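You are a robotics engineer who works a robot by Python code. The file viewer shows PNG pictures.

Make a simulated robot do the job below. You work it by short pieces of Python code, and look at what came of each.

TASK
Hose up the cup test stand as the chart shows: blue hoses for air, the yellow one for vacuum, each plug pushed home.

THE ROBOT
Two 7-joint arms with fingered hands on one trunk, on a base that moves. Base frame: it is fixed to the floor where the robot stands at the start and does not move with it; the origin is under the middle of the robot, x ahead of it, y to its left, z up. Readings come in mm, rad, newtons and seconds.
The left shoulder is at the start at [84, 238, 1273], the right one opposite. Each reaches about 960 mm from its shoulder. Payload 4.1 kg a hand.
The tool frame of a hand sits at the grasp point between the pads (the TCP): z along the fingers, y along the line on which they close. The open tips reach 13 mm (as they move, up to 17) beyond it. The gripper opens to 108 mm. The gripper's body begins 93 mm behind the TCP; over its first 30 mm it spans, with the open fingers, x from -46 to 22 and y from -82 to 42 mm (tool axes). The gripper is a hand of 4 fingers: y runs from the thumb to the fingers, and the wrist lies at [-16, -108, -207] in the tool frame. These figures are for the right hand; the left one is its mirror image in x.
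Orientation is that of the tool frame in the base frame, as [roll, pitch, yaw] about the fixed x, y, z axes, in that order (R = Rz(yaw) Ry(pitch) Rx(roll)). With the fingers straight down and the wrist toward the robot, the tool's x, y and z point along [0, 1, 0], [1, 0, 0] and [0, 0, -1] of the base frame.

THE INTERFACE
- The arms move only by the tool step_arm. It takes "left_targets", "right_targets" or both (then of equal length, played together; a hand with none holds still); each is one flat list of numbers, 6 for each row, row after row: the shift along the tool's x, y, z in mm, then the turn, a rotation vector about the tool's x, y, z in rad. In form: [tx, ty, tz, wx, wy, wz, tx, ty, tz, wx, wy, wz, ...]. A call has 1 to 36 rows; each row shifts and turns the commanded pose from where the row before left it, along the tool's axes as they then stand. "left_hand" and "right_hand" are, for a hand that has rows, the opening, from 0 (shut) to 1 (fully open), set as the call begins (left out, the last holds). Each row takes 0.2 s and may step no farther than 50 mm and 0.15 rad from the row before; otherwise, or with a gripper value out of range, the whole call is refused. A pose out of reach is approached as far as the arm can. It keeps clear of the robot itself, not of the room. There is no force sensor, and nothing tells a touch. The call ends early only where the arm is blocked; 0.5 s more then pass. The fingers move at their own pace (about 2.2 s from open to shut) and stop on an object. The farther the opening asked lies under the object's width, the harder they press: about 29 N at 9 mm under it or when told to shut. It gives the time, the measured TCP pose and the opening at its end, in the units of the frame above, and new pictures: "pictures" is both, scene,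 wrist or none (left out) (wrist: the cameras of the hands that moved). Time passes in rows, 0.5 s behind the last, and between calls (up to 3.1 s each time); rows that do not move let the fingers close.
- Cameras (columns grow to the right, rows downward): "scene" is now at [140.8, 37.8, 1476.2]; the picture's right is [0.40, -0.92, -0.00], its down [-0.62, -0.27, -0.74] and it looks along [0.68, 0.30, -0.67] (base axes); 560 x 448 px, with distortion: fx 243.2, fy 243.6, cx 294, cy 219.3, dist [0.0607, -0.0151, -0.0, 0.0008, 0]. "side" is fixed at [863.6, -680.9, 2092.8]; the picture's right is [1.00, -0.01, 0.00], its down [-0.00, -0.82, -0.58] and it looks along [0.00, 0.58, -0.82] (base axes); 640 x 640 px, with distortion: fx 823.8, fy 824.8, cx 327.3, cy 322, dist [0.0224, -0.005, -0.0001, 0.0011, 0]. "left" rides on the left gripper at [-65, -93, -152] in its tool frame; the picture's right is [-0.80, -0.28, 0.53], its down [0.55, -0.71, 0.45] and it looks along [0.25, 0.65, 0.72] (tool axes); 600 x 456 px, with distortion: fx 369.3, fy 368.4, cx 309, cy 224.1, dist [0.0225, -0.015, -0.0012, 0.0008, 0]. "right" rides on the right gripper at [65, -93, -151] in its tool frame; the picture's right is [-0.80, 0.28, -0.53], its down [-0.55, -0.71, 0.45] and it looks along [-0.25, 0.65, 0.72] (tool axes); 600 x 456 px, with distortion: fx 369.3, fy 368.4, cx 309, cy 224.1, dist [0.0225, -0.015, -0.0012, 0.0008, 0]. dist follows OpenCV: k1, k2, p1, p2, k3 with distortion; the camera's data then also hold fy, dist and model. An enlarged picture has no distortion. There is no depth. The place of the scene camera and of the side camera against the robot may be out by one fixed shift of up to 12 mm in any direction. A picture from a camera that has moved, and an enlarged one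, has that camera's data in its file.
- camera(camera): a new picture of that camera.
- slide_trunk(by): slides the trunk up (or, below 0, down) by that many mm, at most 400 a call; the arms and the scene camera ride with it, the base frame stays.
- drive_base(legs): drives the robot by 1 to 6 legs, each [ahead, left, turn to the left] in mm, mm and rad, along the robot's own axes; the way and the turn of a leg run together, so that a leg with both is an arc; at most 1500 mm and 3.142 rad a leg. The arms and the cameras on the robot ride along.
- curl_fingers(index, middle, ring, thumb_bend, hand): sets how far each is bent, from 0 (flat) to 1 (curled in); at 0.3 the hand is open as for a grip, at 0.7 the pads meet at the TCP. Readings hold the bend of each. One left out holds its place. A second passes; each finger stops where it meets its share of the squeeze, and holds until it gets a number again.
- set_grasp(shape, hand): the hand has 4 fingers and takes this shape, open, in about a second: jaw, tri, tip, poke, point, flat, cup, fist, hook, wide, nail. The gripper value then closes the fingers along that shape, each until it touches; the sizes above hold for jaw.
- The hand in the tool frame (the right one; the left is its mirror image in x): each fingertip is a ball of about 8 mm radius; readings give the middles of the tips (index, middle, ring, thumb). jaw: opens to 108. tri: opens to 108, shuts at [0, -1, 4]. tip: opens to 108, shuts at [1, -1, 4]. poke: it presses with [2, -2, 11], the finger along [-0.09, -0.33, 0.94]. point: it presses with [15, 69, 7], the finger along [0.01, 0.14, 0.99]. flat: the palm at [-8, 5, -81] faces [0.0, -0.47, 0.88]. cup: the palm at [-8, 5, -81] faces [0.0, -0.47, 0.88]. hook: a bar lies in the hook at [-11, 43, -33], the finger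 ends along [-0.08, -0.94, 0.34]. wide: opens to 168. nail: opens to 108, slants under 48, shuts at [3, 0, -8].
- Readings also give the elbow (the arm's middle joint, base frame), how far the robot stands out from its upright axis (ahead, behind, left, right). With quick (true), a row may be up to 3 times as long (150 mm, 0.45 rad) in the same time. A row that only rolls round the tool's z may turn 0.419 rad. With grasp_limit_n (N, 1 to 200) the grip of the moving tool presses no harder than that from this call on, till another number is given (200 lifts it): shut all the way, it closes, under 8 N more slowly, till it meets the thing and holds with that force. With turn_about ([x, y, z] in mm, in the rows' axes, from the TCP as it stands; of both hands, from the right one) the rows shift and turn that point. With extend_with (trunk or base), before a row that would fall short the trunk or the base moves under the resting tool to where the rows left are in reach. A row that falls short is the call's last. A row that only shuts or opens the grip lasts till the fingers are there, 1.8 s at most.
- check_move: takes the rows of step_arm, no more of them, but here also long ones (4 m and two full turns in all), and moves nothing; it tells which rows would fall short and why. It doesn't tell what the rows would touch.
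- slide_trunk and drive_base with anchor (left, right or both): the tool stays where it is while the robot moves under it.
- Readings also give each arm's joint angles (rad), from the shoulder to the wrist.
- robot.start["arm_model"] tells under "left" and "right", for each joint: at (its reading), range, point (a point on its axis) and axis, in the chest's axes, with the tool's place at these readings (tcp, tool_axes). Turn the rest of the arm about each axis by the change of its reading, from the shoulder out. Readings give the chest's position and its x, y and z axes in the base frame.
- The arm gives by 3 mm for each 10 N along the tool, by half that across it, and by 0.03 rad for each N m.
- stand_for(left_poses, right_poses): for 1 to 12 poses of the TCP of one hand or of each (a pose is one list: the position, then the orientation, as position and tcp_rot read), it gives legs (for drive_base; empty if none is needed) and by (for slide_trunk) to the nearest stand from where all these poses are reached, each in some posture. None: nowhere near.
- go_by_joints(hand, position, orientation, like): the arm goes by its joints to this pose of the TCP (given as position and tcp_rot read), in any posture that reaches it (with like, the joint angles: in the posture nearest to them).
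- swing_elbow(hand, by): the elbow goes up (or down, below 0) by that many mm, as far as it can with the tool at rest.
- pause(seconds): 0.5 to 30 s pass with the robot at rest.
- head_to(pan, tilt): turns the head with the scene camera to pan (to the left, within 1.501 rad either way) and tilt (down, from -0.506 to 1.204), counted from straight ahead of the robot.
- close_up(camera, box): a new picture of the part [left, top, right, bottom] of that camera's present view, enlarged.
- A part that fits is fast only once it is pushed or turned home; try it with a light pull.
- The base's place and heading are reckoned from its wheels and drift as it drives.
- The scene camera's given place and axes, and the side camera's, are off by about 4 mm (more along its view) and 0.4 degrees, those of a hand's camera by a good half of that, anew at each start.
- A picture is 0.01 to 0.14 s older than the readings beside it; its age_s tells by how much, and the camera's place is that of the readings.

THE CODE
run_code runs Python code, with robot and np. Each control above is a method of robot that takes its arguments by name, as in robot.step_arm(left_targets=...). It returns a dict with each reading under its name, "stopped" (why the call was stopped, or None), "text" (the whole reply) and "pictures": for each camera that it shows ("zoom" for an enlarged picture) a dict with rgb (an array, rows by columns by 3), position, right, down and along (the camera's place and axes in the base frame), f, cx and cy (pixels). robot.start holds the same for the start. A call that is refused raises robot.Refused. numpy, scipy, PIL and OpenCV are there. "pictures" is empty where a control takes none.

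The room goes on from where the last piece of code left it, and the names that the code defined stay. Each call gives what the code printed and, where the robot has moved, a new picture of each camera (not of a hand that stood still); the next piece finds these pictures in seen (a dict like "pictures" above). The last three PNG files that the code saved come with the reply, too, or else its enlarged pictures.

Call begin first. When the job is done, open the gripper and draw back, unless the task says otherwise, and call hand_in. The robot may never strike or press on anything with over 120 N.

Request:
begin()

```text
The code runs in /workdir/runs/start0.
t: 0.0
left_position: [582.5, 338.9, 1152.4]
left_tcp_rot: [-3.14, 0.001, 1.571]
left_finger_gap: 107.7
left_shape: jaw
left_bend: [0.3, 0.3, 0.3, 0.3]
left_fingertips: [[-8.0, 61.5, 3.5], [10.0, 62.0, 4.0], [27.5, 61.4, -0.2], [7.1, -61.9, 1.8]]
left_joint angles: [0.702, 1.267, -0.375, 2.286, 1.073, -1.567, 0.984]
left_elbow: [254.3, 579.6, 1215.9]
right_position: [558.6, -267.9, 1193.5]
right_tcp_rot: [-3.14, 0.0, 1.57]
right_finger_gap: 107.8
right_shape: jaw
right_bend: [0.3, 0.3, 0.3, 0.3]
right_fingertips: [[9.1, 61.8, 4.9], [-9.6, 61.3, 3.6], [-28.0, 62.1, -0.3], [-6.6, -61.6, 1.9]]
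right_joint angles: [1.025, 1.26, -0.454, 2.019, -1.911, 1.639, -2.293]
right_elbow: [299.9, -555.4, 1279.5]
trunk travel left (down, up): [-775.0, 165.0]
robot x, y, heading: [-0.7, -2.9, -0.004]
stands out: [665.0, 289.0, 657.0, 637.0]
chest position: [4.1, 0.7, 1267.7]
chest axes: [[1.0, 0.0, -0.0036], [0.0, 1.0, -0.0002], [0.0036, 0.0002, 1.0]]
head pan, tilt: [0.414, 0.735]
at 0 s; pictures: scene, right, left, side
```

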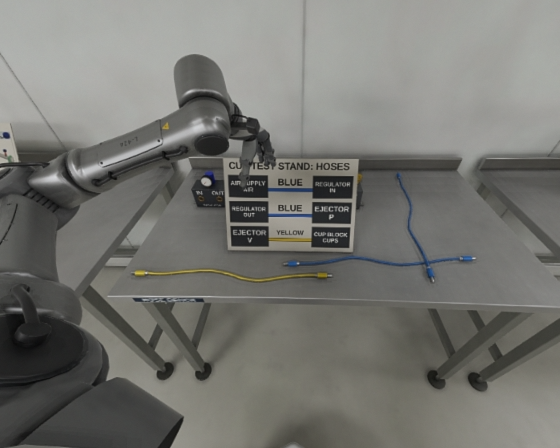

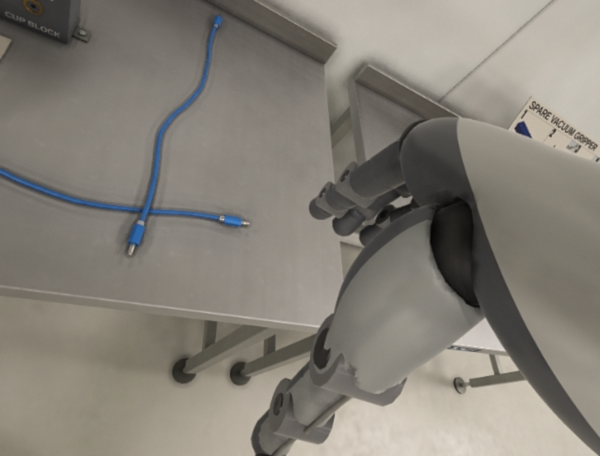

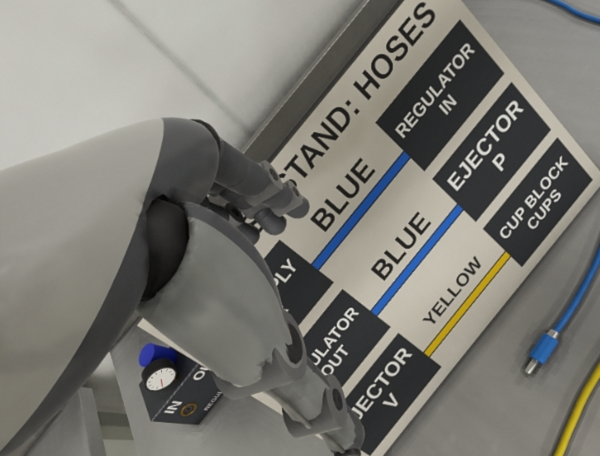

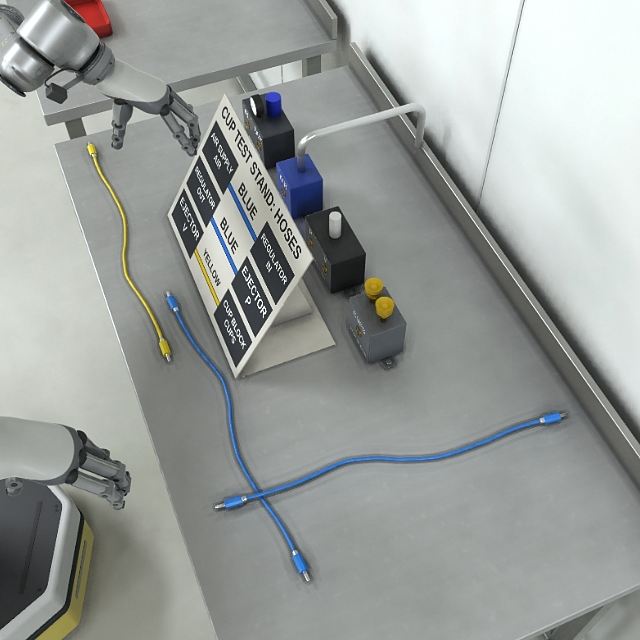

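```python
from PIL import Image
import json
print(robot.start.keys())
print(robot.start['arm_model'])
for k,v in robot.start['pictures'].items():
    print(k,{a:b for a,b in v.items() if a!='rgb'})
a=robot.close_up(camera='side',box=[220,70,440,290])
b=robot.close_up(camera='side',box=[220,200,440,420])
c=robot.close_up(camera='scene',box=[180,140,380,300])
print(a['text'])
```

```text
dict_keys(['stopped', 'text', 't', 'left_position', 'left_tcp_rot', 'left_finger_gap', 'left_shape', 'left_bend', 'left_fingertips', 'left_joint angles', 'left_elbow', 'right_position', 'right_tcp_rot', 'right_finger_gap', 'right_shape', 'right_bend', 'right_fingertips', 'right_joint angles', 'right_elbow', 'trunk travel left (down, up)', 'robot x, y, heading', 'stands out', 'chest position', 'chest axes', 'head pan, tilt', 'pictures', 'arm_model'])
{'left': {'at': [0.70092, 1.26728, -0.37577, 2.28621, 1.0739, -1.56661, 0.98402], 'range': [[-1.15192, 2.96706], [-0.40143, 2.56563], [-2.56563, 2.56563], [0.03491, 2.51327], [-2.86234, 2.86234], [-2.00713, 2.00713], [-3.00197, 3.00197]], 'point': [[65.4, 165.5, 0.6], [79.4, 237.5, 5.5], [121.5, 342.6, -13.9], [248.3, 578.1, -50.1], [322.5, 505.5, -12.9], [465.0, 354.8, 94.9], [498.4, 354.7, 51.2]], 'axis': [[0.0011, -0.9553, -0.2957], [0.7621, -0.1907, 0.6188], [-0.3666, -0.9148, 0.1695], [0.2169, -0.2612, -0.9406], [-0.4425, 0.8325, -0.3333], [-0.6615, -0.554, -0.5055], [-0.6073, 0.0003, 0.7945]], 'slides': [False, False, False, False, False, False, False], 'tcp': [574.6, 338.5, -111.3], 'tool_axes': [[0.0, 1.0, -0.0004], [1.0, 0.0, 0.0069], [0.0069, -0.0004, -1.0]]}, 'right': {'at': [1.02521, 1.25978, -0.45379, 2.019, -1.91114, 1.63904, -2.29284], 'range': [[-1.15192, 2.96706], [-0.40143, 2.56563], [-2.56563, 2.56563], [0.03491, 2.51327], [-2.86234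, 2.86234], [-2.00713, 2.00713], [-3.00197, 3.00197]], 'point': [[65.4, -165.9, 0.5], [84.0, -236.4, 10.6], [140.3, -336.3, 5.9], [296.2, -556.6, 10.3], [371.6, -496.7, 63.7], [441.1, -285.5, 136.1], [474.5, -285.5, 92.3]], 'axis': [[-0.0011, -0.9554, 0.2954], [-0.5159, -0.2525, -0.8186], [0.4906, -0.8704, -0.0407], [-0.405, -0.2692, 0.8738], [0.4828, 0.7487, 0.4544], [-0.5968, 0.661, -0.455], [0.6065, 0.0003, -0.7951]], 'slides': [False, False, False, False, False, False, False], 'tcp': [550.6, -269.2, -70.2], 'tool_axes': [[-0.0002, 1.0, 0.0003], [1.0, 0.0002, 0.0059], [0.0059, 0.0003, -1.0]]}}
scene {'position': array([ 140.8,   37.8, 1476.2]), 'right': array([ 0.4023, -0.9155, -0.0013]), 'down': array([-0.6163, -0.2697, -0.7399]), 'along': array([ 0.677 ,  0.2985, -0.6727]), 'f': 243.2, 'cx': 294.0, 'cy': 219.3, 'fy': 243.6, 'dist': array([ 0.0607, -0.0151, -0.    ,  0.0008,  0.    ]), 'model': 'radial', 'age_s': 0.035}
right {'position': array([ 465.3, -203.8, 1345.6]), 'right': array([ 0.283 , -0.7987,  0.531 ]), 'down': array([-0.707 , -0.5478, -0.4473]), 'along': array([ 0.6481, -0.2488, -0.7197]), 'f': 369.3, 'cx': 309.0, 'cy': 224.1, 'fy': 368.4, 'dist': array([ 0.0225, -0.015 , -0.0012,  0.0008,  0.    ]), 'model': 'radial', 'age_s': 0.04}
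left {'position': array([ 489.3,  273.2, 1303.7]), 'right': array([-0.2836, -0.7983, -0.5314]), 'down': array([-0.7062,  0.5488, -0.4474]), 'along': array([ 0.6487,  0.2484, -0.7193]), 'f': 369.3, 'cx': 309.0, 'cy': 224.1, 'fy': 368.4, 'dist': array([ 0.0225, -0.015 , -0.0012,  0.0008,  0.    ]), 'model': 'radial', 'age_s': 0.025}
side {'position': array([ 863.6, -680.9, 2092.8]), 'right': array([ 1.    , -0.0052,  0.    ]), 'down': array([-0.0042, -0.8161, -0.578 ]), 'along': array([ 0.003 ,  0.5779, -0.8161]), 'f': 823.8, 'cx': 327.3, 'cy': 322.0, 'fy': 824.8, 'dist': array([ 0.0224, -0.005 , -0.0001,  0.0011,  0.    ]), 'model': 'radial', 'age_s': 0.023}
2.91 times; it has an f, cx and cy of its own
at 0 s; pictures: 002_zoom.png, 003_zoom.png, 004_zoom.png
```

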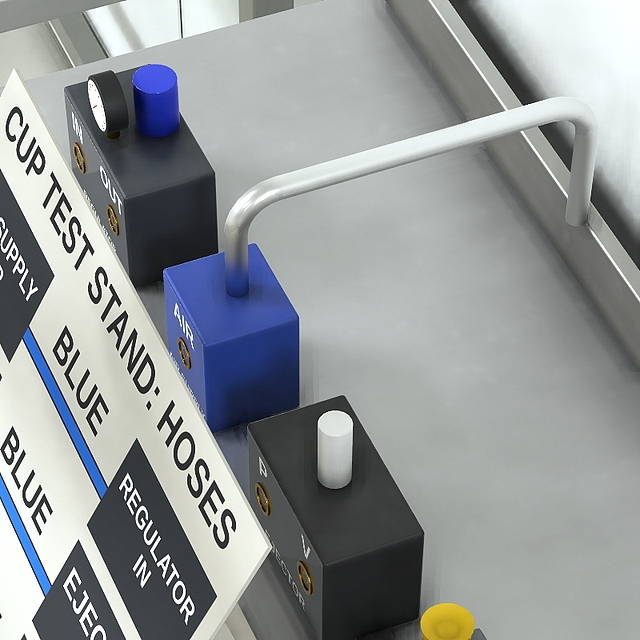

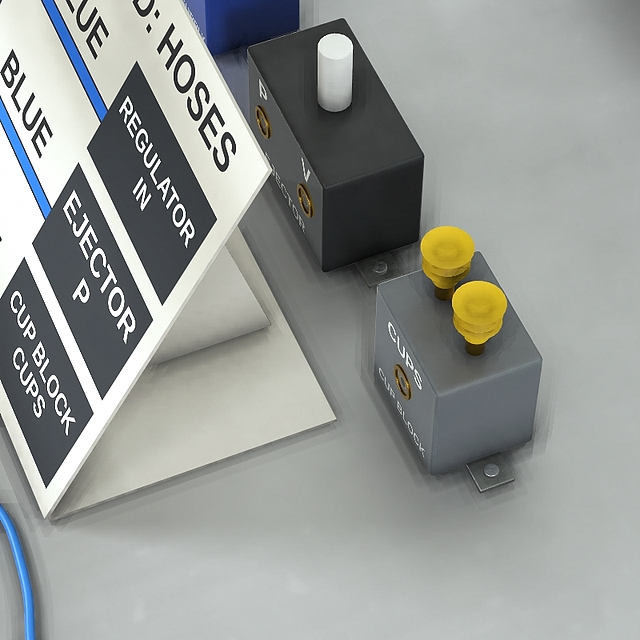

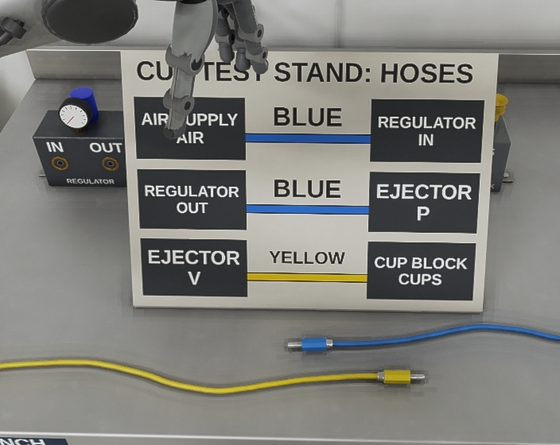

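```python
import cv2
from scipy.spatial.transform import Rotation as Rot
np.set_printoptions(precision=3,suppress=True,linewidth=160)
def Kd(c):
    K=np.array([[c['f'],0,c['cx']],[0,c.get('fy',c['f']),c['cy']],[0,0,1.]])
    d=np.array(c['dist'],float) if c.get('dist') is not None else np.zeros(5)
    return K,d
def Rc(c):
    M=np.array([c['right'],c['down'],c['along']],float).T
    u,s,vt=np.linalg.svd(M); return u@vt
def ray(c,uv):
    K,d=Kd(c)
    p=cv2.undistortPoints(np.array([[uv]],float),K,d)[0,0]
    v=Rc(c)@np.array([p[0],p[1],1.]); return np.array(c['position'],float),v/np.linalg.norm(v)
def onz(c,uv,z):
    o,v=ray(c,uv); return o+v*(z-o[2])/v[2]
def onplane(c,uv,p0,n):
    o,v=ray(c,uv); return o+v*np.dot(np.array(p0)-o,n)/np.dot(v,n)
def proj(c,P):
    K,d=Kd(c); P=np.atleast_2d(P).astype(float)
    q=(P-c['position'])@Rc(c)
    uv,_=cv2.projectPoints(q,np.zeros(3),np.zeros(3),K,d); return uv[:,0]
def tri(*obs):
    A=np.zeros((3,3));b=np.zeros(3);rs=[]
    for c,uv in obs:
        o,v=ray(c,uv);M=np.eye(3)-np.outer(v,v);A+=M;b+=M@o;rs.append((o,M))
    P=np.linalg.solve(A,b)
    return P,[round(float(np.linalg.norm(M@(P-o))),1) for o,M in rs]
S0=robot.start['pictures']
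za=a['pictures']['zoom'];zb=b['pictures']['zoom'];zc=c['pictures']['zoom']
print({k:v for k,v in za.items() if k!='rgb'})
print('blue end1',tri((zc,(287,345)),(S0['side'],(167,291)),(S0['left'],(528,373))))
print('yel end', tri((zc,(427,377)),(S0['side'],(169,361))))
print('blue r', tri((S0['right'],(249,223)),(S0['side'],(308,581)),(S0['scene'],(476,259))))
print('blue2 near', tri((S0['right'],(129,255)),(S0['side'],(214,508)),(S0['scene'],(435,282))))
print('blue2 far', tri((S0['right'],(220,14)),(S0['side'],(567,415)),(S0['scene'],(397,173))))
print('chart TR',tri((zc,(498,54)),(zb,(270,170))))
print('chart BR',tri((zc,(483,310)),(zb,(47,519))))
print('chart TL',tri((zc,(121,51)),(za,(14,68))))
print('chart BL',tri((zc,(133,307)),(S0['side'],(167,215))))
print('IN',tri((zc,(60,163)),(za,(80,158))))
print('OUT',tri((zc,(111,163)),(za,(113,221))))
d=robot.close_up(camera='side',box=[140,270,250,380])
e=robot.close_up(camera='side',box=[200,470,330,600])
f=robot.close_up(camera='right',box=[100,180,270,280])
```

```text
{'position': array([ 863.6, -680.9, 2092.8]), 'right': array([ 1.   , -0.005,  0.   ]), 'down': array([-0.004, -0.816, -0.578]), 'along': array([ 0.003,  0.578, -0.816]), 'f': 2397.1, 'cx': 312.1, 'cy': 731.8, 'age_s': 0.023}
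blue end1 (array([564.48 , 269.587, 850.07 ]), [5.6, 2.5, 3.5])
yel end (array([584.808, 107.569, 856.369]), [3.5, 3.5])
blue r (array([ 834.72 , -280.537,  850.717]), [4.9, 2.0, 6.6])
blue2 near (array([ 683.785, -164.566,  855.707]), [5.8, 2.8, 6.1])
blue2 far (array([1274.82 ,    1.737,  850.828]), [5.0, 1.2, 5.9])
chart TR (array([ 844.679,  133.219, 1107.559]), [3.4, 3.4])
chart BR (array([706.014,  74.362, 851.283]), [2.8, 2.8])
chart TL (array([ 683.904,  520.054, 1108.009]), [4.3, 4.3])
chart BL (array([543.375, 461.508, 850.494]), [4.0, 4.0])
IN (array([699.107, 686.812, 889.361]), [4.1, 4.1])
OUT (array([726.375, 618.476, 890.849]), [3.7, 3.7])
at 0 s; pictures: 005_zoom.png, 006_zoom.png, 007_zoom.png
```

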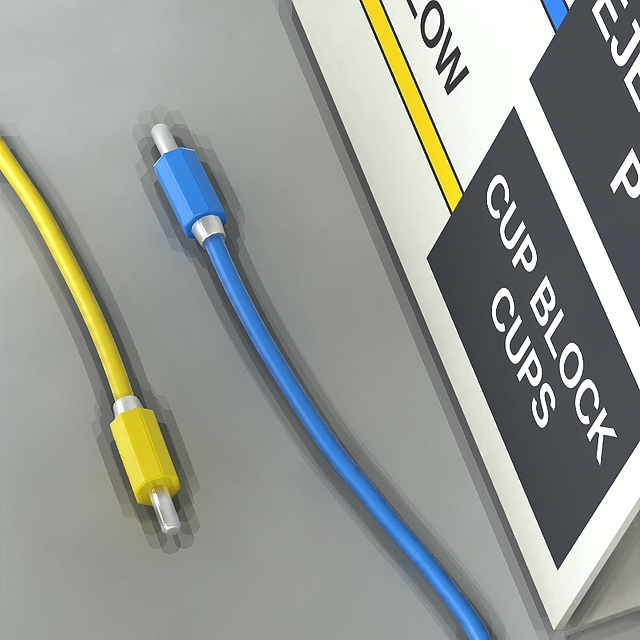

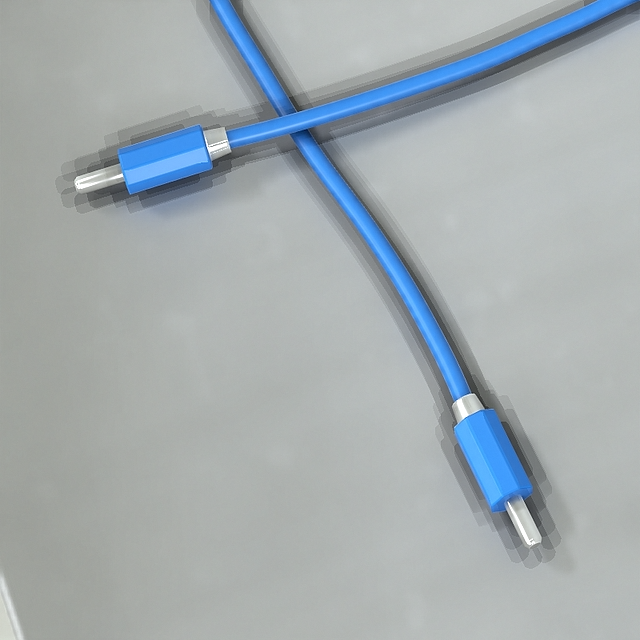

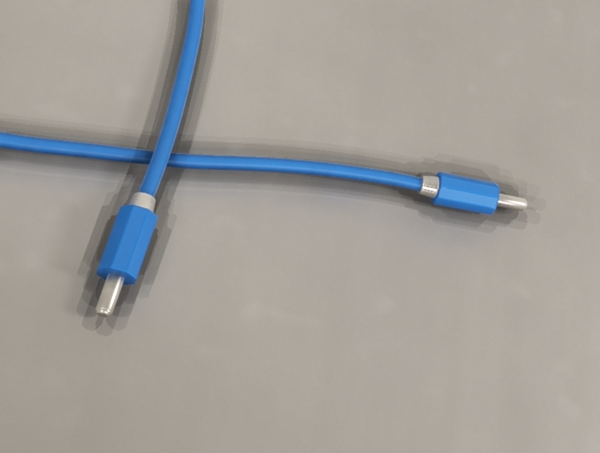

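```python
TH=0.398
U=np.array([np.cos(TH),np.sin(TH),0]);V=np.array([-np.sin(TH),np.cos(TH),0]);Z=np.array([0,0,1.])
RT=np.array([U,V,Z]).T
def T(P): return np.array(P)@RT      # base -> table
def B(p): return RT@np.array(p,float) # table -> base
sd=S0['side'];sc=S0['scene']
zt=848
for n,c_,uv,z in [('tbl FL',sd,(55,145),zt),('tbl front',sd,(213,638),zt),('tbl BL',sd,(347,66),zt),('tbl BR',sd,(640,592),zt),('tblFL sc',sc,(108,295),zt),('tblF sc',sc,(540,314),zt),
  ('foot RR',zb,(337,421),zt+2),('foot FR',zb,(52,517),zt+2),('strut a',zb,(270,326),zt+3),('strut b',zb,(155,364),zt+3),
  ('cup blk FR bottom',zb,(432,474),zt),('cup blk BR bottom',zb,(531,439),zt),('ej FR bottom',zb,(324,272),zt),('ej BR',zb,(418,241),zt),
  ('air FR',za,(208,432),zt),('air BR',za,(298,406),zt),('reg FR',za,(133,287),zt),('base front',sd,(88,530),250),('base f2',sd,(80,610),250),
  ('tblR front',S0['right'],(318,327),zt),('tblR back',S0['right'],(325,65),zt),('tbl2 front',S0['right'],(505,352),zt),('yelL',sd,(88,143),zt+8),('yelR',sd,(169,361),zt+8)]:
    print(n,T(onz(c_,uv,z)))
for n,c_,uv in [('IN',za,(80,158)),('OUT',za,(113,221)),('AIR',za,(184,353)),('P',za,(263,499)),('V',za,(305,577)),('CUPS',zb,(403,382)),('cupTR',zb,(437,394)),('cupTL',zb,(378,283)),('ejTR',zb,(323,188)),('ejTL',zb,(248,46)),('airTR',za,(203,345)),('airTL',za,(164,270)),('regTR',za,(122,192)),('regTL',za,(66,86))]:
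    print(n,T(onplane(c_,uv,B([911,0,0]),U)))
zd=d['pictures']['zoom'];ze=e['pictures']['zoom']
pts=[(76,184),(124,176),(207,156),(228,140)]
P=[onz(ze,p,zt+8) for p in pts]
print([np.linalg.norm(P[i+1]-P[i]) for i in range(3)])
g=robot.close_up(camera='side',box=[225,270,345,390])
h=robot.close_up(camera='scene',box=[185,165,245,215])
i=robot.close_up(camera='side',box=[335,270,425,380])
```

```text
tbl FL [517.627 514.779 848.   ]
tbl front [ 504.693 -603.125  848.   ]
tbl BL [1211.668  512.233  848.   ]
tbl BR [1114.064 -789.599  848.   ]
tblFL sc [513.279 508.071 848.   ]
tblF sc [ 479.66  -651.861  848.   ]
foot RR [ 871.967 -205.414  850.   ]
foot FR [ 685.209 -201.8    850.   ]
strut a [ 861.322 -122.127  851.   ]
strut b [ 782.969 -121.029  851.   ]
cup blk FR bottom [ 910.649 -263.029  848.   ]
cup blk BR bottom [ 977.964 -263.777  848.   ]
ej FR bottom [911.189 -93.701 848.   ]
ej BR [978.249 -94.43  848.   ]
air FR [911.861 112.9   848.   ]
air BR [979.237 110.919 848.   ]
reg FR [914.058 267.228 848.   ]
base front [301.319 -87.437 250.   ]
base f2 [ 242.452 -259.647  250.   ]
tblR front [ 504.718 -706.61   848.   ]
tblR back [1207.739 -779.98   848.   ]
tbl2 front [  498.078 -1210.493   848.   ]
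yelL [584.757 483.744 856.   ]
yelR [ 583.396 -124.334  856.   ]
IN [911.    361.782 895.036]
OUT [911.    292.501 891.991]
AIR [911.    151.734 889.748]
P [911.      8.38  888.386]
V [911.    -62.674 887.32 ]
CUPS [ 911.    -216.262  885.014]
cupTR [ 911.    -261.056  932.242]
cupTL [ 911.    -175.806  936.33 ]
ejTR [911.    -91.696 932.159]
ejTL [911.     31.708 938.651]
airTR [911.    111.396 935.349]
airTL [911.    183.184 940.198]
regTR [911.    264.559 942.66 ]
regTL [911.    379.111 948.38 ]
[np.float64(15.51979604087589), np.float64(27.254419298685253), np.float64(8.512137231749469)]
at 0 s; pictures: 008_zoom.png, 009_zoom.png, 010_zoom.png
```

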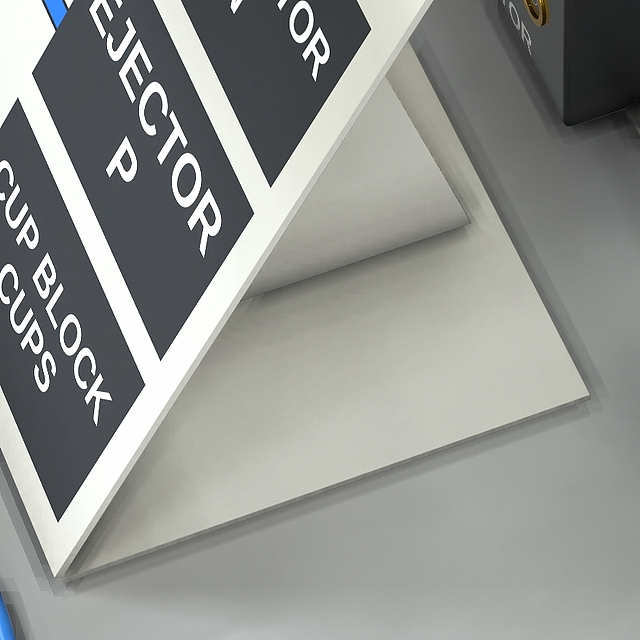

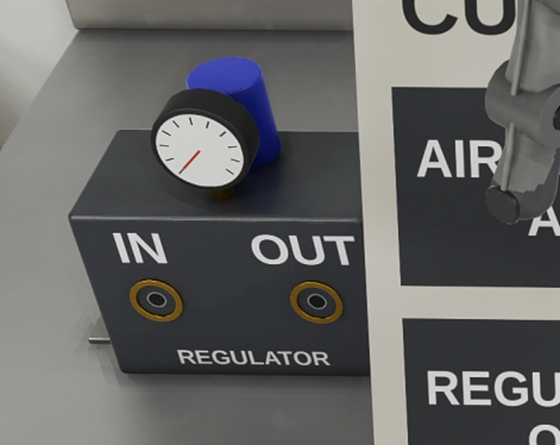

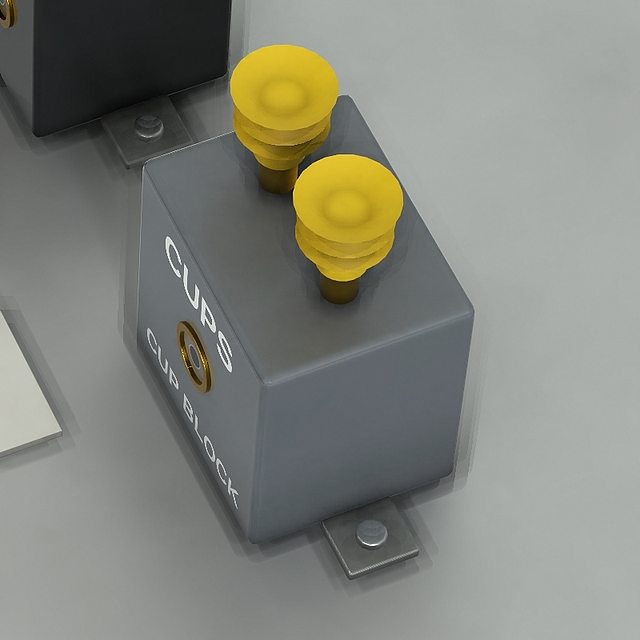

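```python
def sv(p,name):
    Image.fromarray(np.asarray(p['rgb'] if isinstance(p,dict) else p).astype(np.uint8)).save(name)
r=robot.head_to(pan=-0.5,tilt=0.6); LR=r['pictures']['scene']; sv(LR,'r.png')
r=robot.head_to(pan=1.2,tilt=0.6); LL=r['pictures']['scene']; sv(LL,'l.png')
r=robot.head_to(pan=0.2,tilt=1.2); LD=r['pictures']['scene']
print(r['text'])
for uv in [(245,497),(300,482),(350,460),(420,458),(480,440),(540,420),(567,415)]: print(T(onz(sd,uv,852)))
print()
for uv in [(167,291),(178,315),(205,357),(226,385),(232,430),(245,470),(275,515),(295,550),(308,581)]: print(T(onz(sd,uv,852)))
```

```text
t: 5.4
left_position: [582.3, 338.8, 1152.5]
left_tcp_rot: [-3.138, 0.001, 1.571]
left_finger_gap: 107.7
left_shape: jaw
left_bend: [0.3, 0.3, 0.3, 0.3]
left_fingertips: [[-8.0, 61.5, 3.5], [10.0, 62.0, 4.0], [27.5, 61.4, -0.2], [7.1, -61.9, 1.8]]
left_joint angles: [0.702, 1.267, -0.375, 2.286, 1.075, -1.567, 0.984]
left_elbow: [254.3, 579.6, 1215.9]
right_position: [559.0, -268.1, 1193.7]
right_tcp_rot: [-3.14, 0.0, 1.57]
right_finger_gap: 107.8
right_shape: jaw
right_bend: [0.3, 0.3, 0.3, 0.3]
right_fingertips: [[9.1, 61.8, 4.9], [-9.6, 61.3, 3.6], [-28.0, 62.1, -0.3], [-6.6, -61.6, 1.9]]
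right_joint angles: [1.026, 1.26, -0.454, 2.016, -1.911, 1.639, -2.295]
right_elbow: [299.9, -555.4, 1279.5]
trunk travel left (down, up): [-775.0, 165.0]
robot x, y, heading: [-0.7, -2.9, -0.004]
stands out: [665.0, 289.0, 657.0, 637.0]
chest position: [4.1, 0.7, 1267.7]
chest axes: [[1.0, 0.0, -0.0036], [0.0, 1.0, -0.0002], [0.0036, 0.0002, 1.0]]
head pan, tilt: [0.201, 1.199]
[ 620.809 -418.188  852.   ]
[ 711.606 -428.84   852.   ]
[ 802.084 -425.009  852.   ]
[ 909.873 -466.942  852.   ]
[1017.117 -476.664  852.   ]
[1129.269 -483.277  852.   ]
[1176.578 -492.908  852.   ]

[625.674  31.217 852.   ]
[628.252 -30.766 852.   ]
[ 645.3   -138.751  852.   ]
[ 660.862 -208.707  852.   ]
[ 641.364 -296.27   852.   ]
[ 636.717 -373.942  852.   ]
[ 654.208 -465.322  852.   ]
[ 662.309 -530.215  852.   ]
[ 662.619 -582.175  852.   ]
at 5 s; pictures: scene, side, r.png, l.png
```

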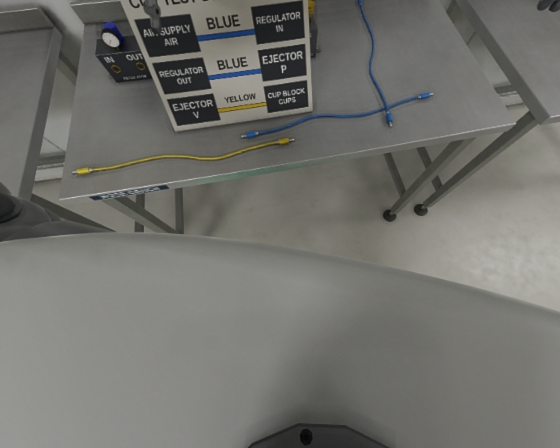

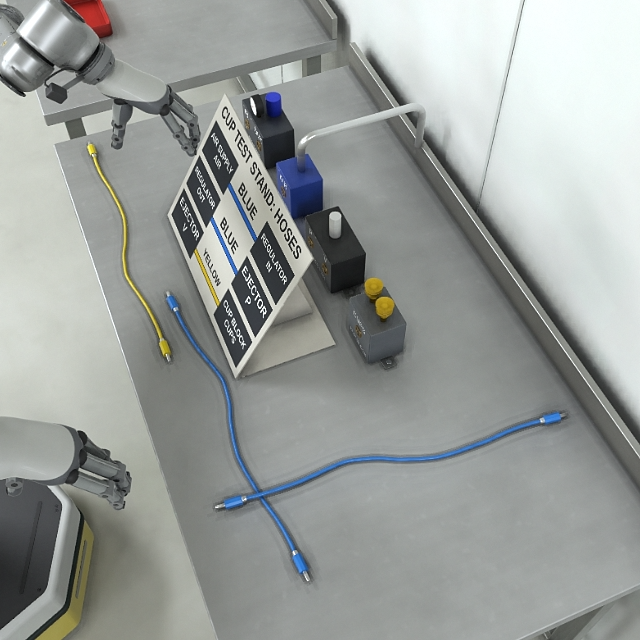

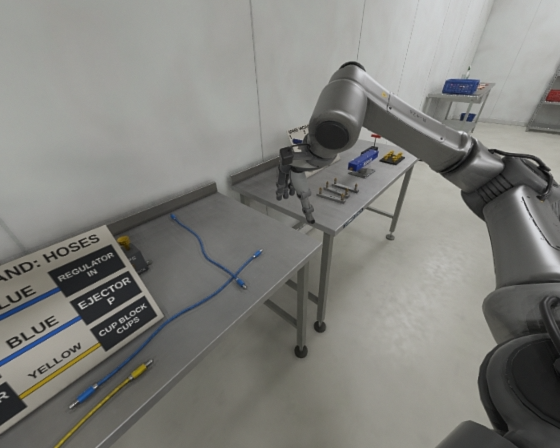

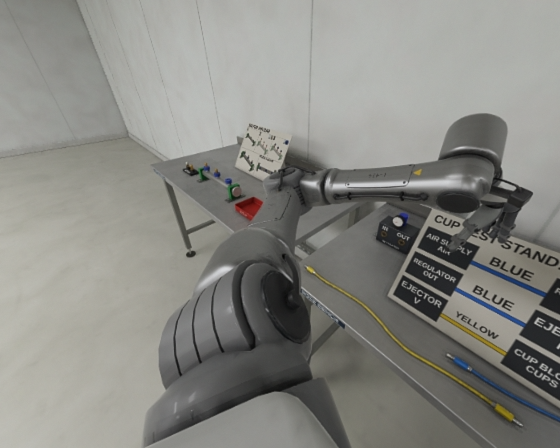

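```python
AM=robot.start['arm_model']
ST={'r':r}
def upd(r):
    if 'left_position' in r: ST['r']=r
    if r.get('stopped'): print('STOPPED:',r['stopped'])
    return r
def pose(h):
    r=ST['r']; return np.array(r[h+'_position'],float),Rot.from_euler('xyz',r[h+'_tcp_rot']).as_matrix()
def poseT(h):
    p,R=pose(h); return T(p),RT.T@R
def fk(h,q):
    m=AM[h];R=np.eye(3);t=np.zeros(3);pts=[];axs=[]
    for i in range(7):
        a=np.array(m['axis'][i]);a=a/np.linalg.norm(a);p=np.array(m['point'][i])
        pts.append(R@p+t);axs.append(R@a)
        Ri=Rot.from_rotvec(a*(q[i]-m['at'][i])).as_matrix()
        t=R@(p-Ri@p)+t;R=R@Ri
    return R@np.array(m['tcp'])+t,R@np.array(m['tool_axes']).T,np.array(pts),np.array(axs)
from scipy.optimize import least_squares
def ik(h,p,R,q0,w=0.5):
    rg=np.array(AM[h]['range']);lo=rg[:,0]+.05;hi=rg[:,1]-.05
    def res(q):
        pp,RR,_,_=fk(h,q)
        return np.r_[pp-p,300*Rot.from_matrix(RR@R.T).as_rotvec(),w*(q-q0)]
    s=least_squares(res,np.clip(q0,lo+1e-3,hi-1e-3),bounds=(lo,hi),max_nfev=60)
    return s.x,np.linalg.norm(s.fun[:6])
def allik(h,p,R,n=14,seed=0):
    rng=np.random.default_rng(seed);rg=np.array(AM[h]['range']);out=[]
    for k in range(n):
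        q0=np.array(ST['r'][h+'_joint angles']) if k==0 else rng.uniform(rg[:,0]*.8,rg[:,1]*.8)
        q,e=ik(h,p,R,q0)
        if e<2: out.append(q)
    return out
for h in ['left','right']:
    p,R,pts,axs=fk(h,ST['r'][h+'_joint angles'])
    C=np.array(ST['r']['chest axes']).T
    print(h,C@p+ST['r']['chest position'],pose(h)[0],np.round(C@R-pose(h)[1],3).max())
    print('tool pts',((pts-p)@R).round(0)[4:],(axs@R)[4:])
def Rplug(h,tilt,yaw=0):
    # table-frame orientation: index side toward the plug tip (+u turned by yaw), fingers down, leaned by tilt toward the tip
    a=np.array([np.cos(yaw),np.sin(yaw),0]);zz=-Z*np.cos(tilt)+a*np.sin(tilt);xx=a*np.cos(tilt)+Z*np.sin(tilt)
    if h=='left': xx=-xx
    return np.array([xx,np.cross(zz,xx),zz]).T
for tilt in [0,0.3,0.7]:
  for dv in [-450,-250,0,200]:
    sols=allik('right',np.array([890-230,dv,890-1200]),Rplug('right',tilt),n=8)
    print(tilt,dv,len(sols))
    for q in sols[:3]:
        pts=fk('right',q)[2]; print('    ',q.round(2),pts[3].round(0),pts[5].round(0))
```

```text
left [ 578.403  338.933 1154.877] [ 582.3  338.8 1152.5] 0.007
tool pts [[ 167. -251. -100.]
 [  16. -108. -207.]
 [  16.  -75. -163.]] [[ 0.833 -0.445  0.33 ]
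 [-0.554 -0.665  0.501]
 [-0.    -0.602 -0.799]]
right [ 555.147 -269.123 1196.006] [ 559.  -268.1 1193.7] 0.004
tool pts [[-227. -179. -135.]
 [ -16. -108. -207.]
 [ -16.  -75. -163.]] [[ 0.747  0.487 -0.452]
 [ 0.663 -0.598  0.451]
 [-0.     0.602  0.799]]
0 -450 7
     [ 0.92  0.96 -0.73  1.31 -2.5   1.9  -1.29] [ 348. -497.  -89.] [ 644. -342. -103.]
     [ 0.85  0.91 -0.58  1.33 -2.63  1.96 -1.37] [ 344. -490. -115.] [ 644. -342. -103.]
     [ 1.88  0.07  2.52  1.58  0.72  0.49 -2.24] [ 453. -140.   96.] [ 644. -342. -103.]
0 -250 7
     [ 1.23  0.72 -1.17  1.29 -2.2   1.96 -0.87] [ 431. -392.  -49.] [ 644. -142. -103.]
     [ 1.23  0.72 -1.17  1.29 -2.2   1.96 -0.87] [ 431. -392.  -49.] [ 644. -142. -103.]
     [ 1.99 -0.33  2.52  1.6   0.75  0.75 -1.95] [388.   3.  72.] [ 644. -142. -103.]
0 0 5
     [ 1.46  0.15 -1.29  0.77 -2.1   1.96 -0.75] [ 460. -161.  -38.] [ 644.  108. -103.]
     [ 1.46  0.15 -1.29  0.77 -2.1   1.96 -0.75] [ 460. -161.  -38.] [ 644.  108. -103.]
     [ 1.47  0.19 -1.48  1.2   1.34 -1.96  2.85] [ 463. -176.  -36.] [ 644.  108. -103.]
0 200 0
0.3 -450 7
     [ 0.72  1.   -0.54  1.58 -2.66  1.8  -1.12] [ 301. -522. -126.] [ 583. -342. -117.]
     [ 0.64  0.9  -0.36  1.61 -2.81  1.87 -1.25] [ 295. -507. -165.] [ 583. -342. -117.]
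     [ 1.48 -0.31  1.91  1.48 -1.59 -0.75  0.86] [415. -59. -75.] [ 583. -342. -117.]
0.3 -250 6
     [ 1.1   0.77 -1.03  1.56 -2.45  1.96 -0.67] [ 406. -423.  -83.] [ 583. -142. -117.]
     [ 1.1   0.77 -1.03  1.56 -2.45  1.96 -0.67] [ 406. -423.  -83.] [ 583. -142. -117.]
     [ 1.11  0.8  -1.32  1.85  0.83 -1.96  2.89] [ 402. -430.  -83.] [ 583. -142. -117.]
0.3 0 3
     [ 1.39  0.23 -1.27  1.09 -2.28  1.96 -0.44] [ 462. -196.  -53.] [ 583.  108. -117.]
     [ 1.39  0.23 -1.27  1.09 -2.28  1.96 -0.44] [ 462. -196.  -53.] [ 583.  108. -117.]
     [ 1.47  0.23 -1.42  1.07 -2.12  1.87 -0.39] [ 466. -190.  -27.] [ 583.  108. -117.]
0.3 200 0
0.7 -450 7
     [ 0.6   1.11 -0.63  1.81 -2.81  1.57 -0.7 ] [ 257. -554. -122.] [ 514. -342. -162.]
     [ 0.6   1.11 -0.63  1.81 -2.81  1.57 -0.7 ] [ 257. -554. -122.] [ 514. -342. -162.]
     [ 1.85 -0.02  2.52  1.79 -0.37 -0.39 -0.58] [ 448. -109.   70.] [ 514. -342. -162.]
0.7 -250 6
     [ 0.97  0.81 -1.02  1.82 -2.79  1.92 -0.4 ] [ 379. -446. -118.] [ 514. -142. -162.]
     [ 0.94  0.8  -0.99  1.83 -2.81  1.93 -0.42] [ 376. -446. -125.] [ 514. -142. -162.]
     [ 0.44  0.22 -0.49  1.77 -0.52 -1.85  2.17] [ 265. -292. -327.] [ 514. -142. -162.]
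0.7 0 7
     [ 1.37  0.25 -1.39  1.34 -2.49  1.96 -0.07] [ 461. -206.  -62.] [ 514.  108. -162.]
     [ 0.63 -0.21 -0.41  1.61  2.27  1.96 -1.14] [ 297. -124. -290.] [ 514.  108. -162.]
     [ 1.37  0.25 -1.39  1.34 -2.49  1.96 -0.07] [ 461. -206.  -62.] [ 514.  108. -162.]
0.7 200 0
at 5 s; pictures: none, as the robot has not moved
```

```python
r=upd(robot.head_to(pan=-0.55,tilt=0.55))
ims=[]
def grip(h,o,n=1,**kw):
    return upd(robot.step_arm(**{h+'_targets':[0]*6*n,h+'_hand':o},**kw))
for shp in ['tri','tip','nail']:
    r=upd(robot.set_grasp(shape=shp,hand='right'))
    print(shp,'open',r['right_fingertips'],r['right_bend'])
    for o in [0.35,0.16]:
        r=grip('right',o); r=upd(robot.pause(seconds=0.5))
        print(shp,o,r['right_finger_gap'],r['right_fingertips'],r['right_bend'])
    uv=proj(robot.camera(camera='scene')['pictures']['scene'],pose('right')[0]+[0,0,40])[0]
    z1=robot.close_up(camera='scene',box=[int(uv[0]-60),int(uv[1]-48),int(uv[0]+60),int(uv[1]+48)])['pictures']['zoom']['rgb']
    z2=robot.camera(camera='right')['pictures']['right']['rgb']
    z3=robot.close_up(camera='side',box=[0,400,160,530])['pictures']['zoom']['rgb']
    im=np.hstack([cv2.resize(x,(int(x.shape[1]*448/x.shape[0]),448)) for x in (z1,z2,z3)])
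    sv(im,shp+'.png')
```

```text
tri open [[10.4, 60.3, 4.5], [-9.6, 61.3, 3.6], [-27.1, -8.2, -54.6], [-6.6, -61.6, 1.9]] [0.3, 0.3, 0.92, 0.31]
tri 0.35 38.9 [[8.6, 26.4, 4.0], [-9.4, 27.1, 4.2], [-26.9, -7.1, -59.4], [-2.0, -26.8, 2.5]] [0.56, 0.56, 0.95, 0.56]
tri 0.16 17.0 [[9.8, 15.7, 4.9], [-10.2, 15.5, 4.5], [-27.3, -7.6, -58.7], [0.7, -17.7, 2.6]] [0.63, 0.64, 0.95, 0.63]
tip open [[1.7, 59.4, 3.8], [-10.7, -5.4, -46.5], [-27.3, -7.6, -58.7], [-7.8, -60.3, 2.3]] [0.31, 0.91, 0.95, 0.3]
tip 0.35 38.9 [[-0.5, 26.3, 4.5], [-8.7, -3.9, -50.1], [-27.2, -8.3, -60.0], [-2.1, -27.7, 2.6]] [0.56, 0.93, 0.95, 0.56]
tip 0.16 15.4 [[1.4, 16.3, 4.8], [-8.4, -3.9, -50.1], [-27.8, -8.0, -59.6], [0.3, -16.6, 3.6]] [0.63, 0.93, 0.95, 0.64]
nail open [[0.1, 61.0, 3.2], [-8.6, -4.0, -51.2], [-27.8, -8.0, -59.6], [-6.6, -60.4, 2.0]] [0.3, 0.93, 0.95, 0.33]
nail 0.35 38.2 [[0.6, 26.4, -8.6], [-8.6, -4.0, -51.2], [-27.2, -7.9, -59.4], [-1.4, -28.1, -8.9]] [0.63, 0.93, 0.95, 0.3]
nail 0.16 15.6 [[2.4, 17.0, -6.7], [-8.6, -4.0, -51.2], [-27.0, -7.6, -60.0], [0.6, -17.3, -9.1]] [0.71, 0.93, 0.95, 0.29]
at 24 s; pictures: scene, right, side, tri.png, tip.png, nail.png
```

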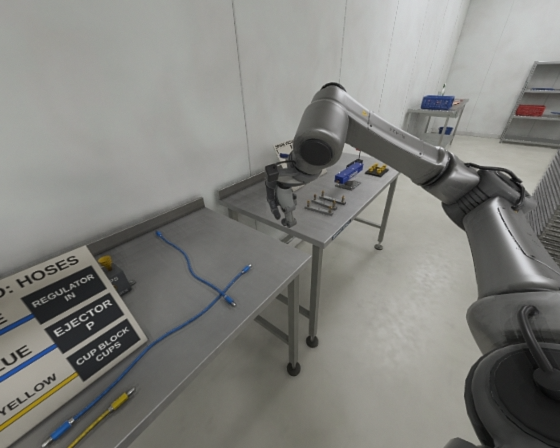

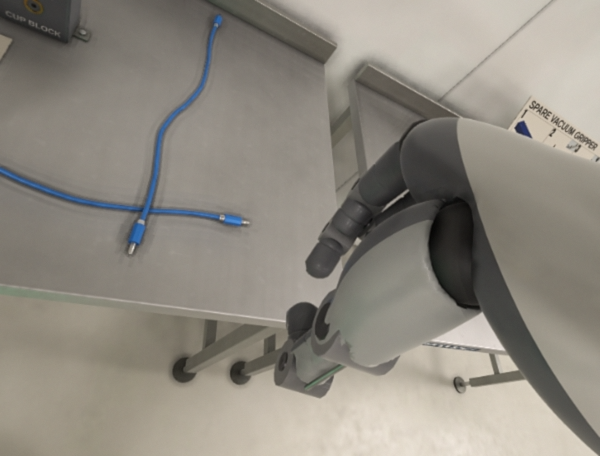

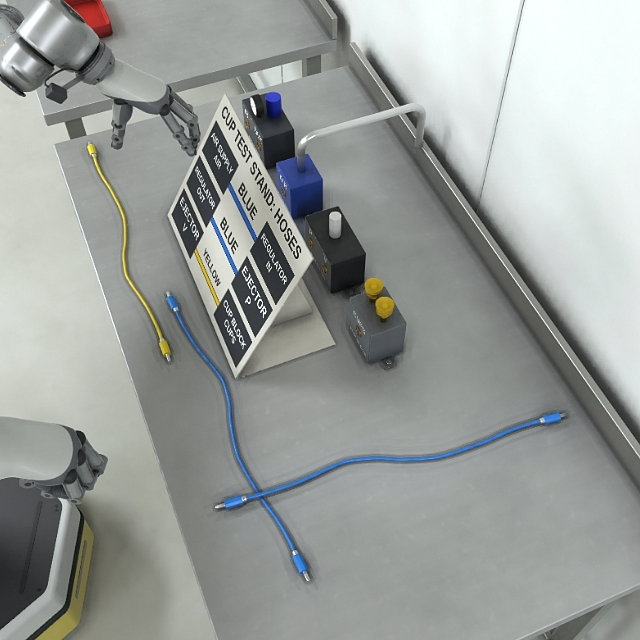

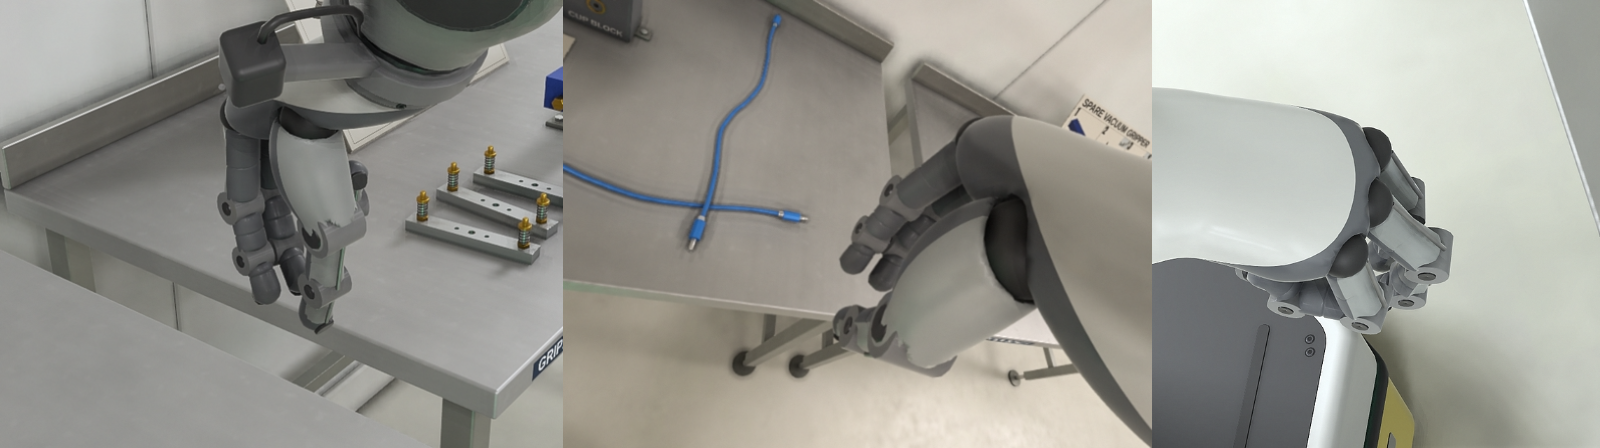

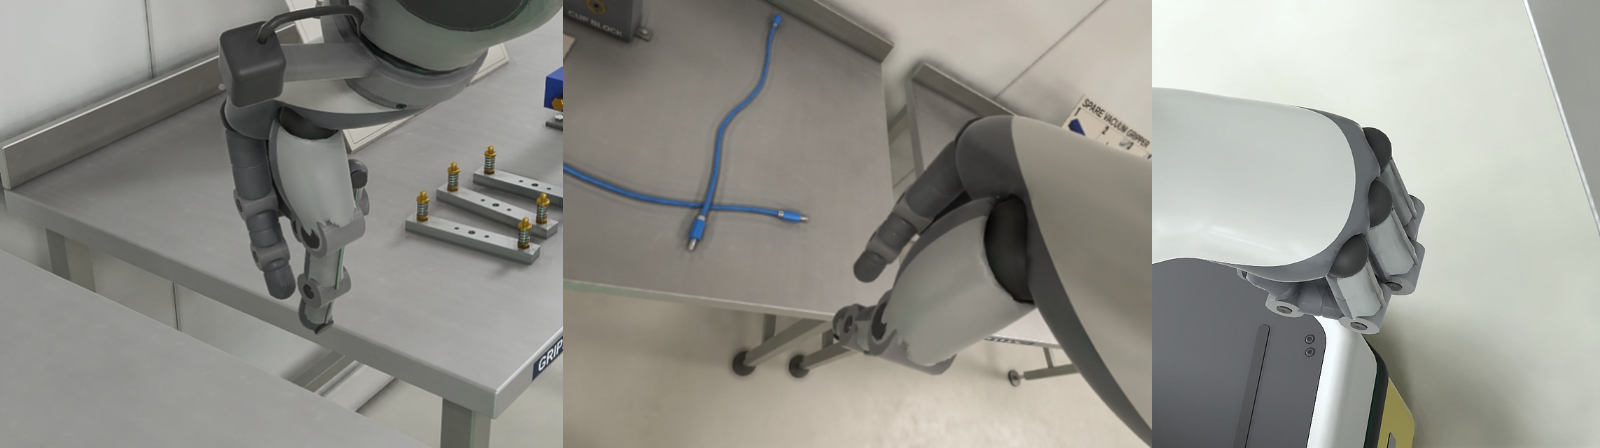

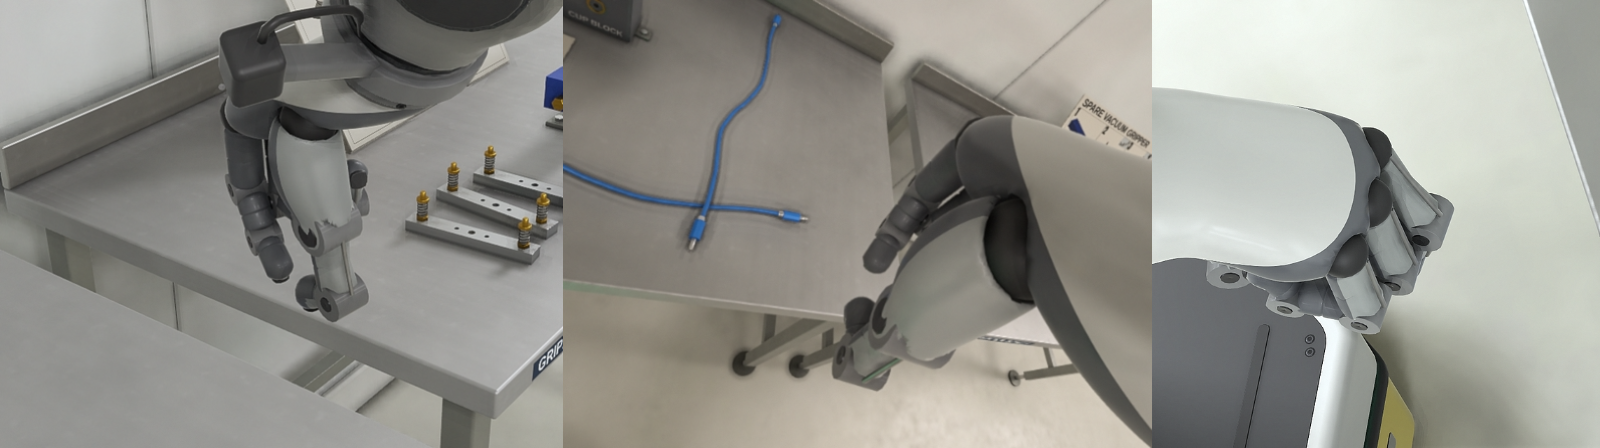

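```python
def rows_between(p0,R0,p1,R1,step=30,astep=0.1,ease=True,nmin=1):
    rv=Rot.from_matrix(R0.T@R1).as_rotvec()
    m=max(np.linalg.norm(p1-p0)/step,np.linalg.norm(rv)/astep)
    n=max(nmin,int(np.ceil(m)))
    if ease and n>=2:
        n+=2; w=np.ones(n); w[0]=w[-1]=0.35; w[1]=min(w[1],0.75); w[-2]=min(w[-2],0.75)
        s=np.cumsum(w)/w.sum()
    else: s=np.arange(1,n+1)/n
    return [(p0+(p1-p0)*k,R0@Rot.from_rotvec(rv*k).as_matrix()) for k in s]
def to_rows(p0,R0,ps):
    out=[]
    for p,R in ps:
        out.append(list(R0.T@(p-p0))+list(Rot.from_matrix(R0.T@R).as_rotvec())); p0,R0=p,R
    return out
def flat(rows): return [float(x) for r_ in rows for x in r_]
def play(h,ps,o=None,check=True,**kw):
    p0,R0=poseT(h); rows=to_rows(p0,R0,ps)
    for i in range(0,len(rows),36):
        a={h+'_targets':flat(rows[i:i+36])}
        if o is not None: a[h+'_hand']=o
        r=upd(robot.step_arm(**a,**kw))
        if r.get('stopped'): break
    return r
def err(h,p,R):
    p0,R0=poseT(h); return p-p0,Rot.from_matrix(R@R0.T).as_rotvec()
def move(h,p=None,R=None,step=35,astep=0.11,o=None,v=True,**kw):
    p0,R0=poseT(h); p=p0 if p is None else np.array(p,float); R=R0 if R is None else R
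    r=play(h,rows_between(p0,R0,p,R,step,astep),o=o,**kw)
    e,a=err(h,p,R)
    if v: print(h,'at',poseT(h)[0].round(1),'err',e.round(1),a.round(3),'q',np.round(r[h+'_joint angles'],2),'elb',T(r[h+'_elbow']).round(0),'gap',r[h+'_finger_gap'])
    return r
def rel(h,d,**kw): return move(h,poseT(h)[0]+np.array(d,float),**kw)
def chk(h,*wps):
    p0,R0=poseT(h); rows=to_rows(p0,R0,[(np.array(p,float),R) for p,R in wps])
    r=robot.check_move(**{h+'_targets':flat(rows)}); print(r['text']); return r
def base():
    x,y,th=ST['r']['robot x, y, heading']; return np.r_[T([x,y,0])[:2],th-TH]
def drive(u,v,th=0,**kw):
    b=base(); d=np.array([u-b[0],v-b[1]]); c_,s_=np.cos(b[2]),np.sin(b[2])
    legs=[]
    if np.linalg.norm(d)>2: legs.append([float(c_*d[0]+s_*d[1]),float(-s_*d[0]+c_*d[1]),0.])
    if abs(th-b[2])>0.01: legs.append([0.,0.,float(th-b[2])])
    r=upd(robot.drive_base(legs=legs,**kw)); print('base',base(),'out',r['stands out']); return r
def cam(n): return robot.camera(camera=n)['pictures'][n]
def zoom(n,P,half=50,c_=None):
    c_=c_ or cam(n); H,W=c_['rgb'].shape[:2]; uv=proj(c_,B(P))[0]; hy=half*H/W
    x0=int(np.clip(uv[0]-half,0,W-2*half)); y0=int(np.clip(uv[1]-hy,0,H-2*hy))
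    return robot.close_up(camera=n,box=[x0,y0,int(x0+2*half),int(round(y0+2*hy))])['pictures']['zoom']
r=upd(robot.set_grasp(shape='tri',hand='right')); r=upd(robot.set_grasp(shape='tri',hand='left'))
r=upd(robot.slide_trunk(by=120))
r=drive(0,0,0)
r=drive(200,120,0)
r=upd(robot.head_to(pan=-0.15,tilt=0.75))
print(poseT('left')[0],poseT('right')[0],r['chest position'])
```

```text
base [-0.773  3.579  0.022] out [665.0, 289.0, 658.0, 637.0]
base [201.172 122.94    0.001] out [665.0, 289.0, 657.0, 638.0]
[ 781.836  458.301 1272.8  ] [ 758.375 -148.104 1314.9  ] [141.9, 189.7, 1386.1]
at 35 s; pictures: scene, right, left, side
```

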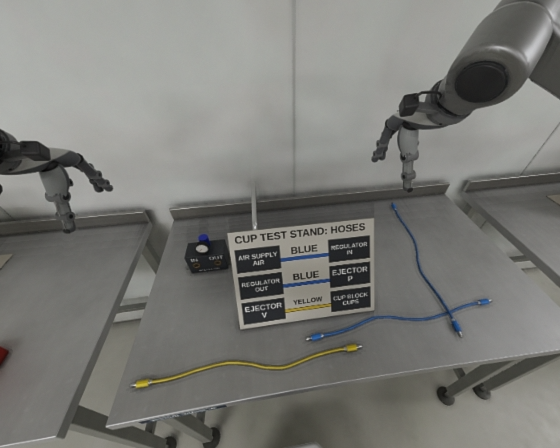

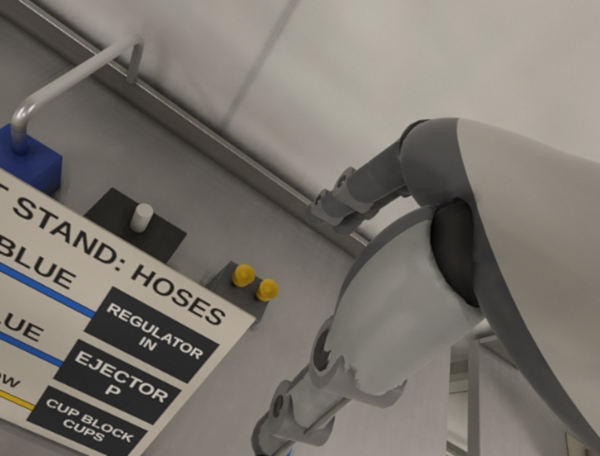

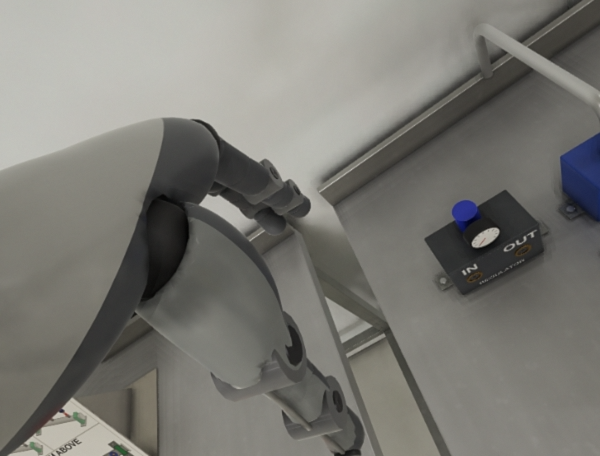

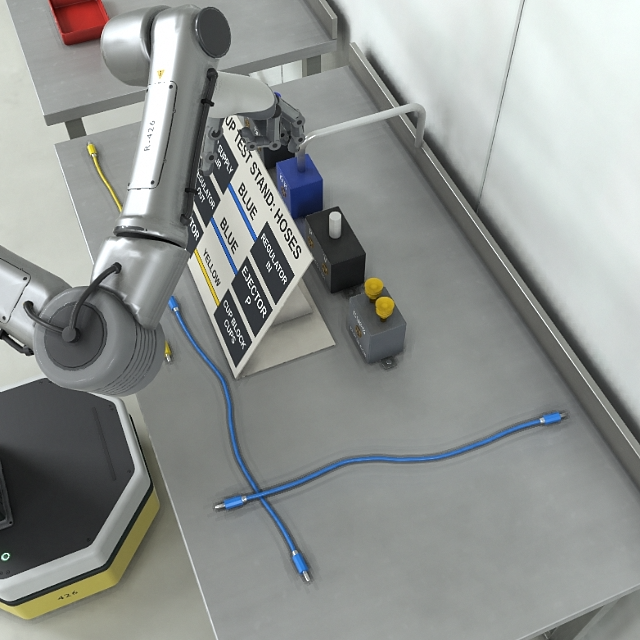

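```python
def Rdown(yaw=0,pitch=0):
    # table frame; yaw 0: y ahead. pitch>0 leans the fingers (z) toward tool y (ahead)
    R0=np.array([[0,1,0],[1,0,0],[0,0,-1.]]).T
    return Rot.from_euler('z',yaw).as_matrix()@Rot.from_euler('y',-pitch).as_matrix()@R0
R_=Rdown(-1.6,0.1)
chk('left',([960,430,1120],R_))
r=move('left',[960,430,1120],R_)
cl=cam('left'); zz=zoom('left',[810,130,960],half=170); sv(zz,'a.png')
```

```text
every row is in reach
left fingertips at the last pose, as now bent (base frame): [[731.0, 708.0, 1123.0], [749.0, 716.0, 1123.0], [738.0, 792.0, 1180.0], [703.0, 828.0, 1113.0]]
left at [ 962.8  430.5 1120.3] err [-2.8 -0.5 -0.3] [0.001 0.002 0.001] q [ 1.19  0.66 -0.55  0.66  1.7  -1.66 -1.45] elb [ 637.  504. 1330.] gap 105.2
at 39 s; pictures: scene, left, side, a.png
```

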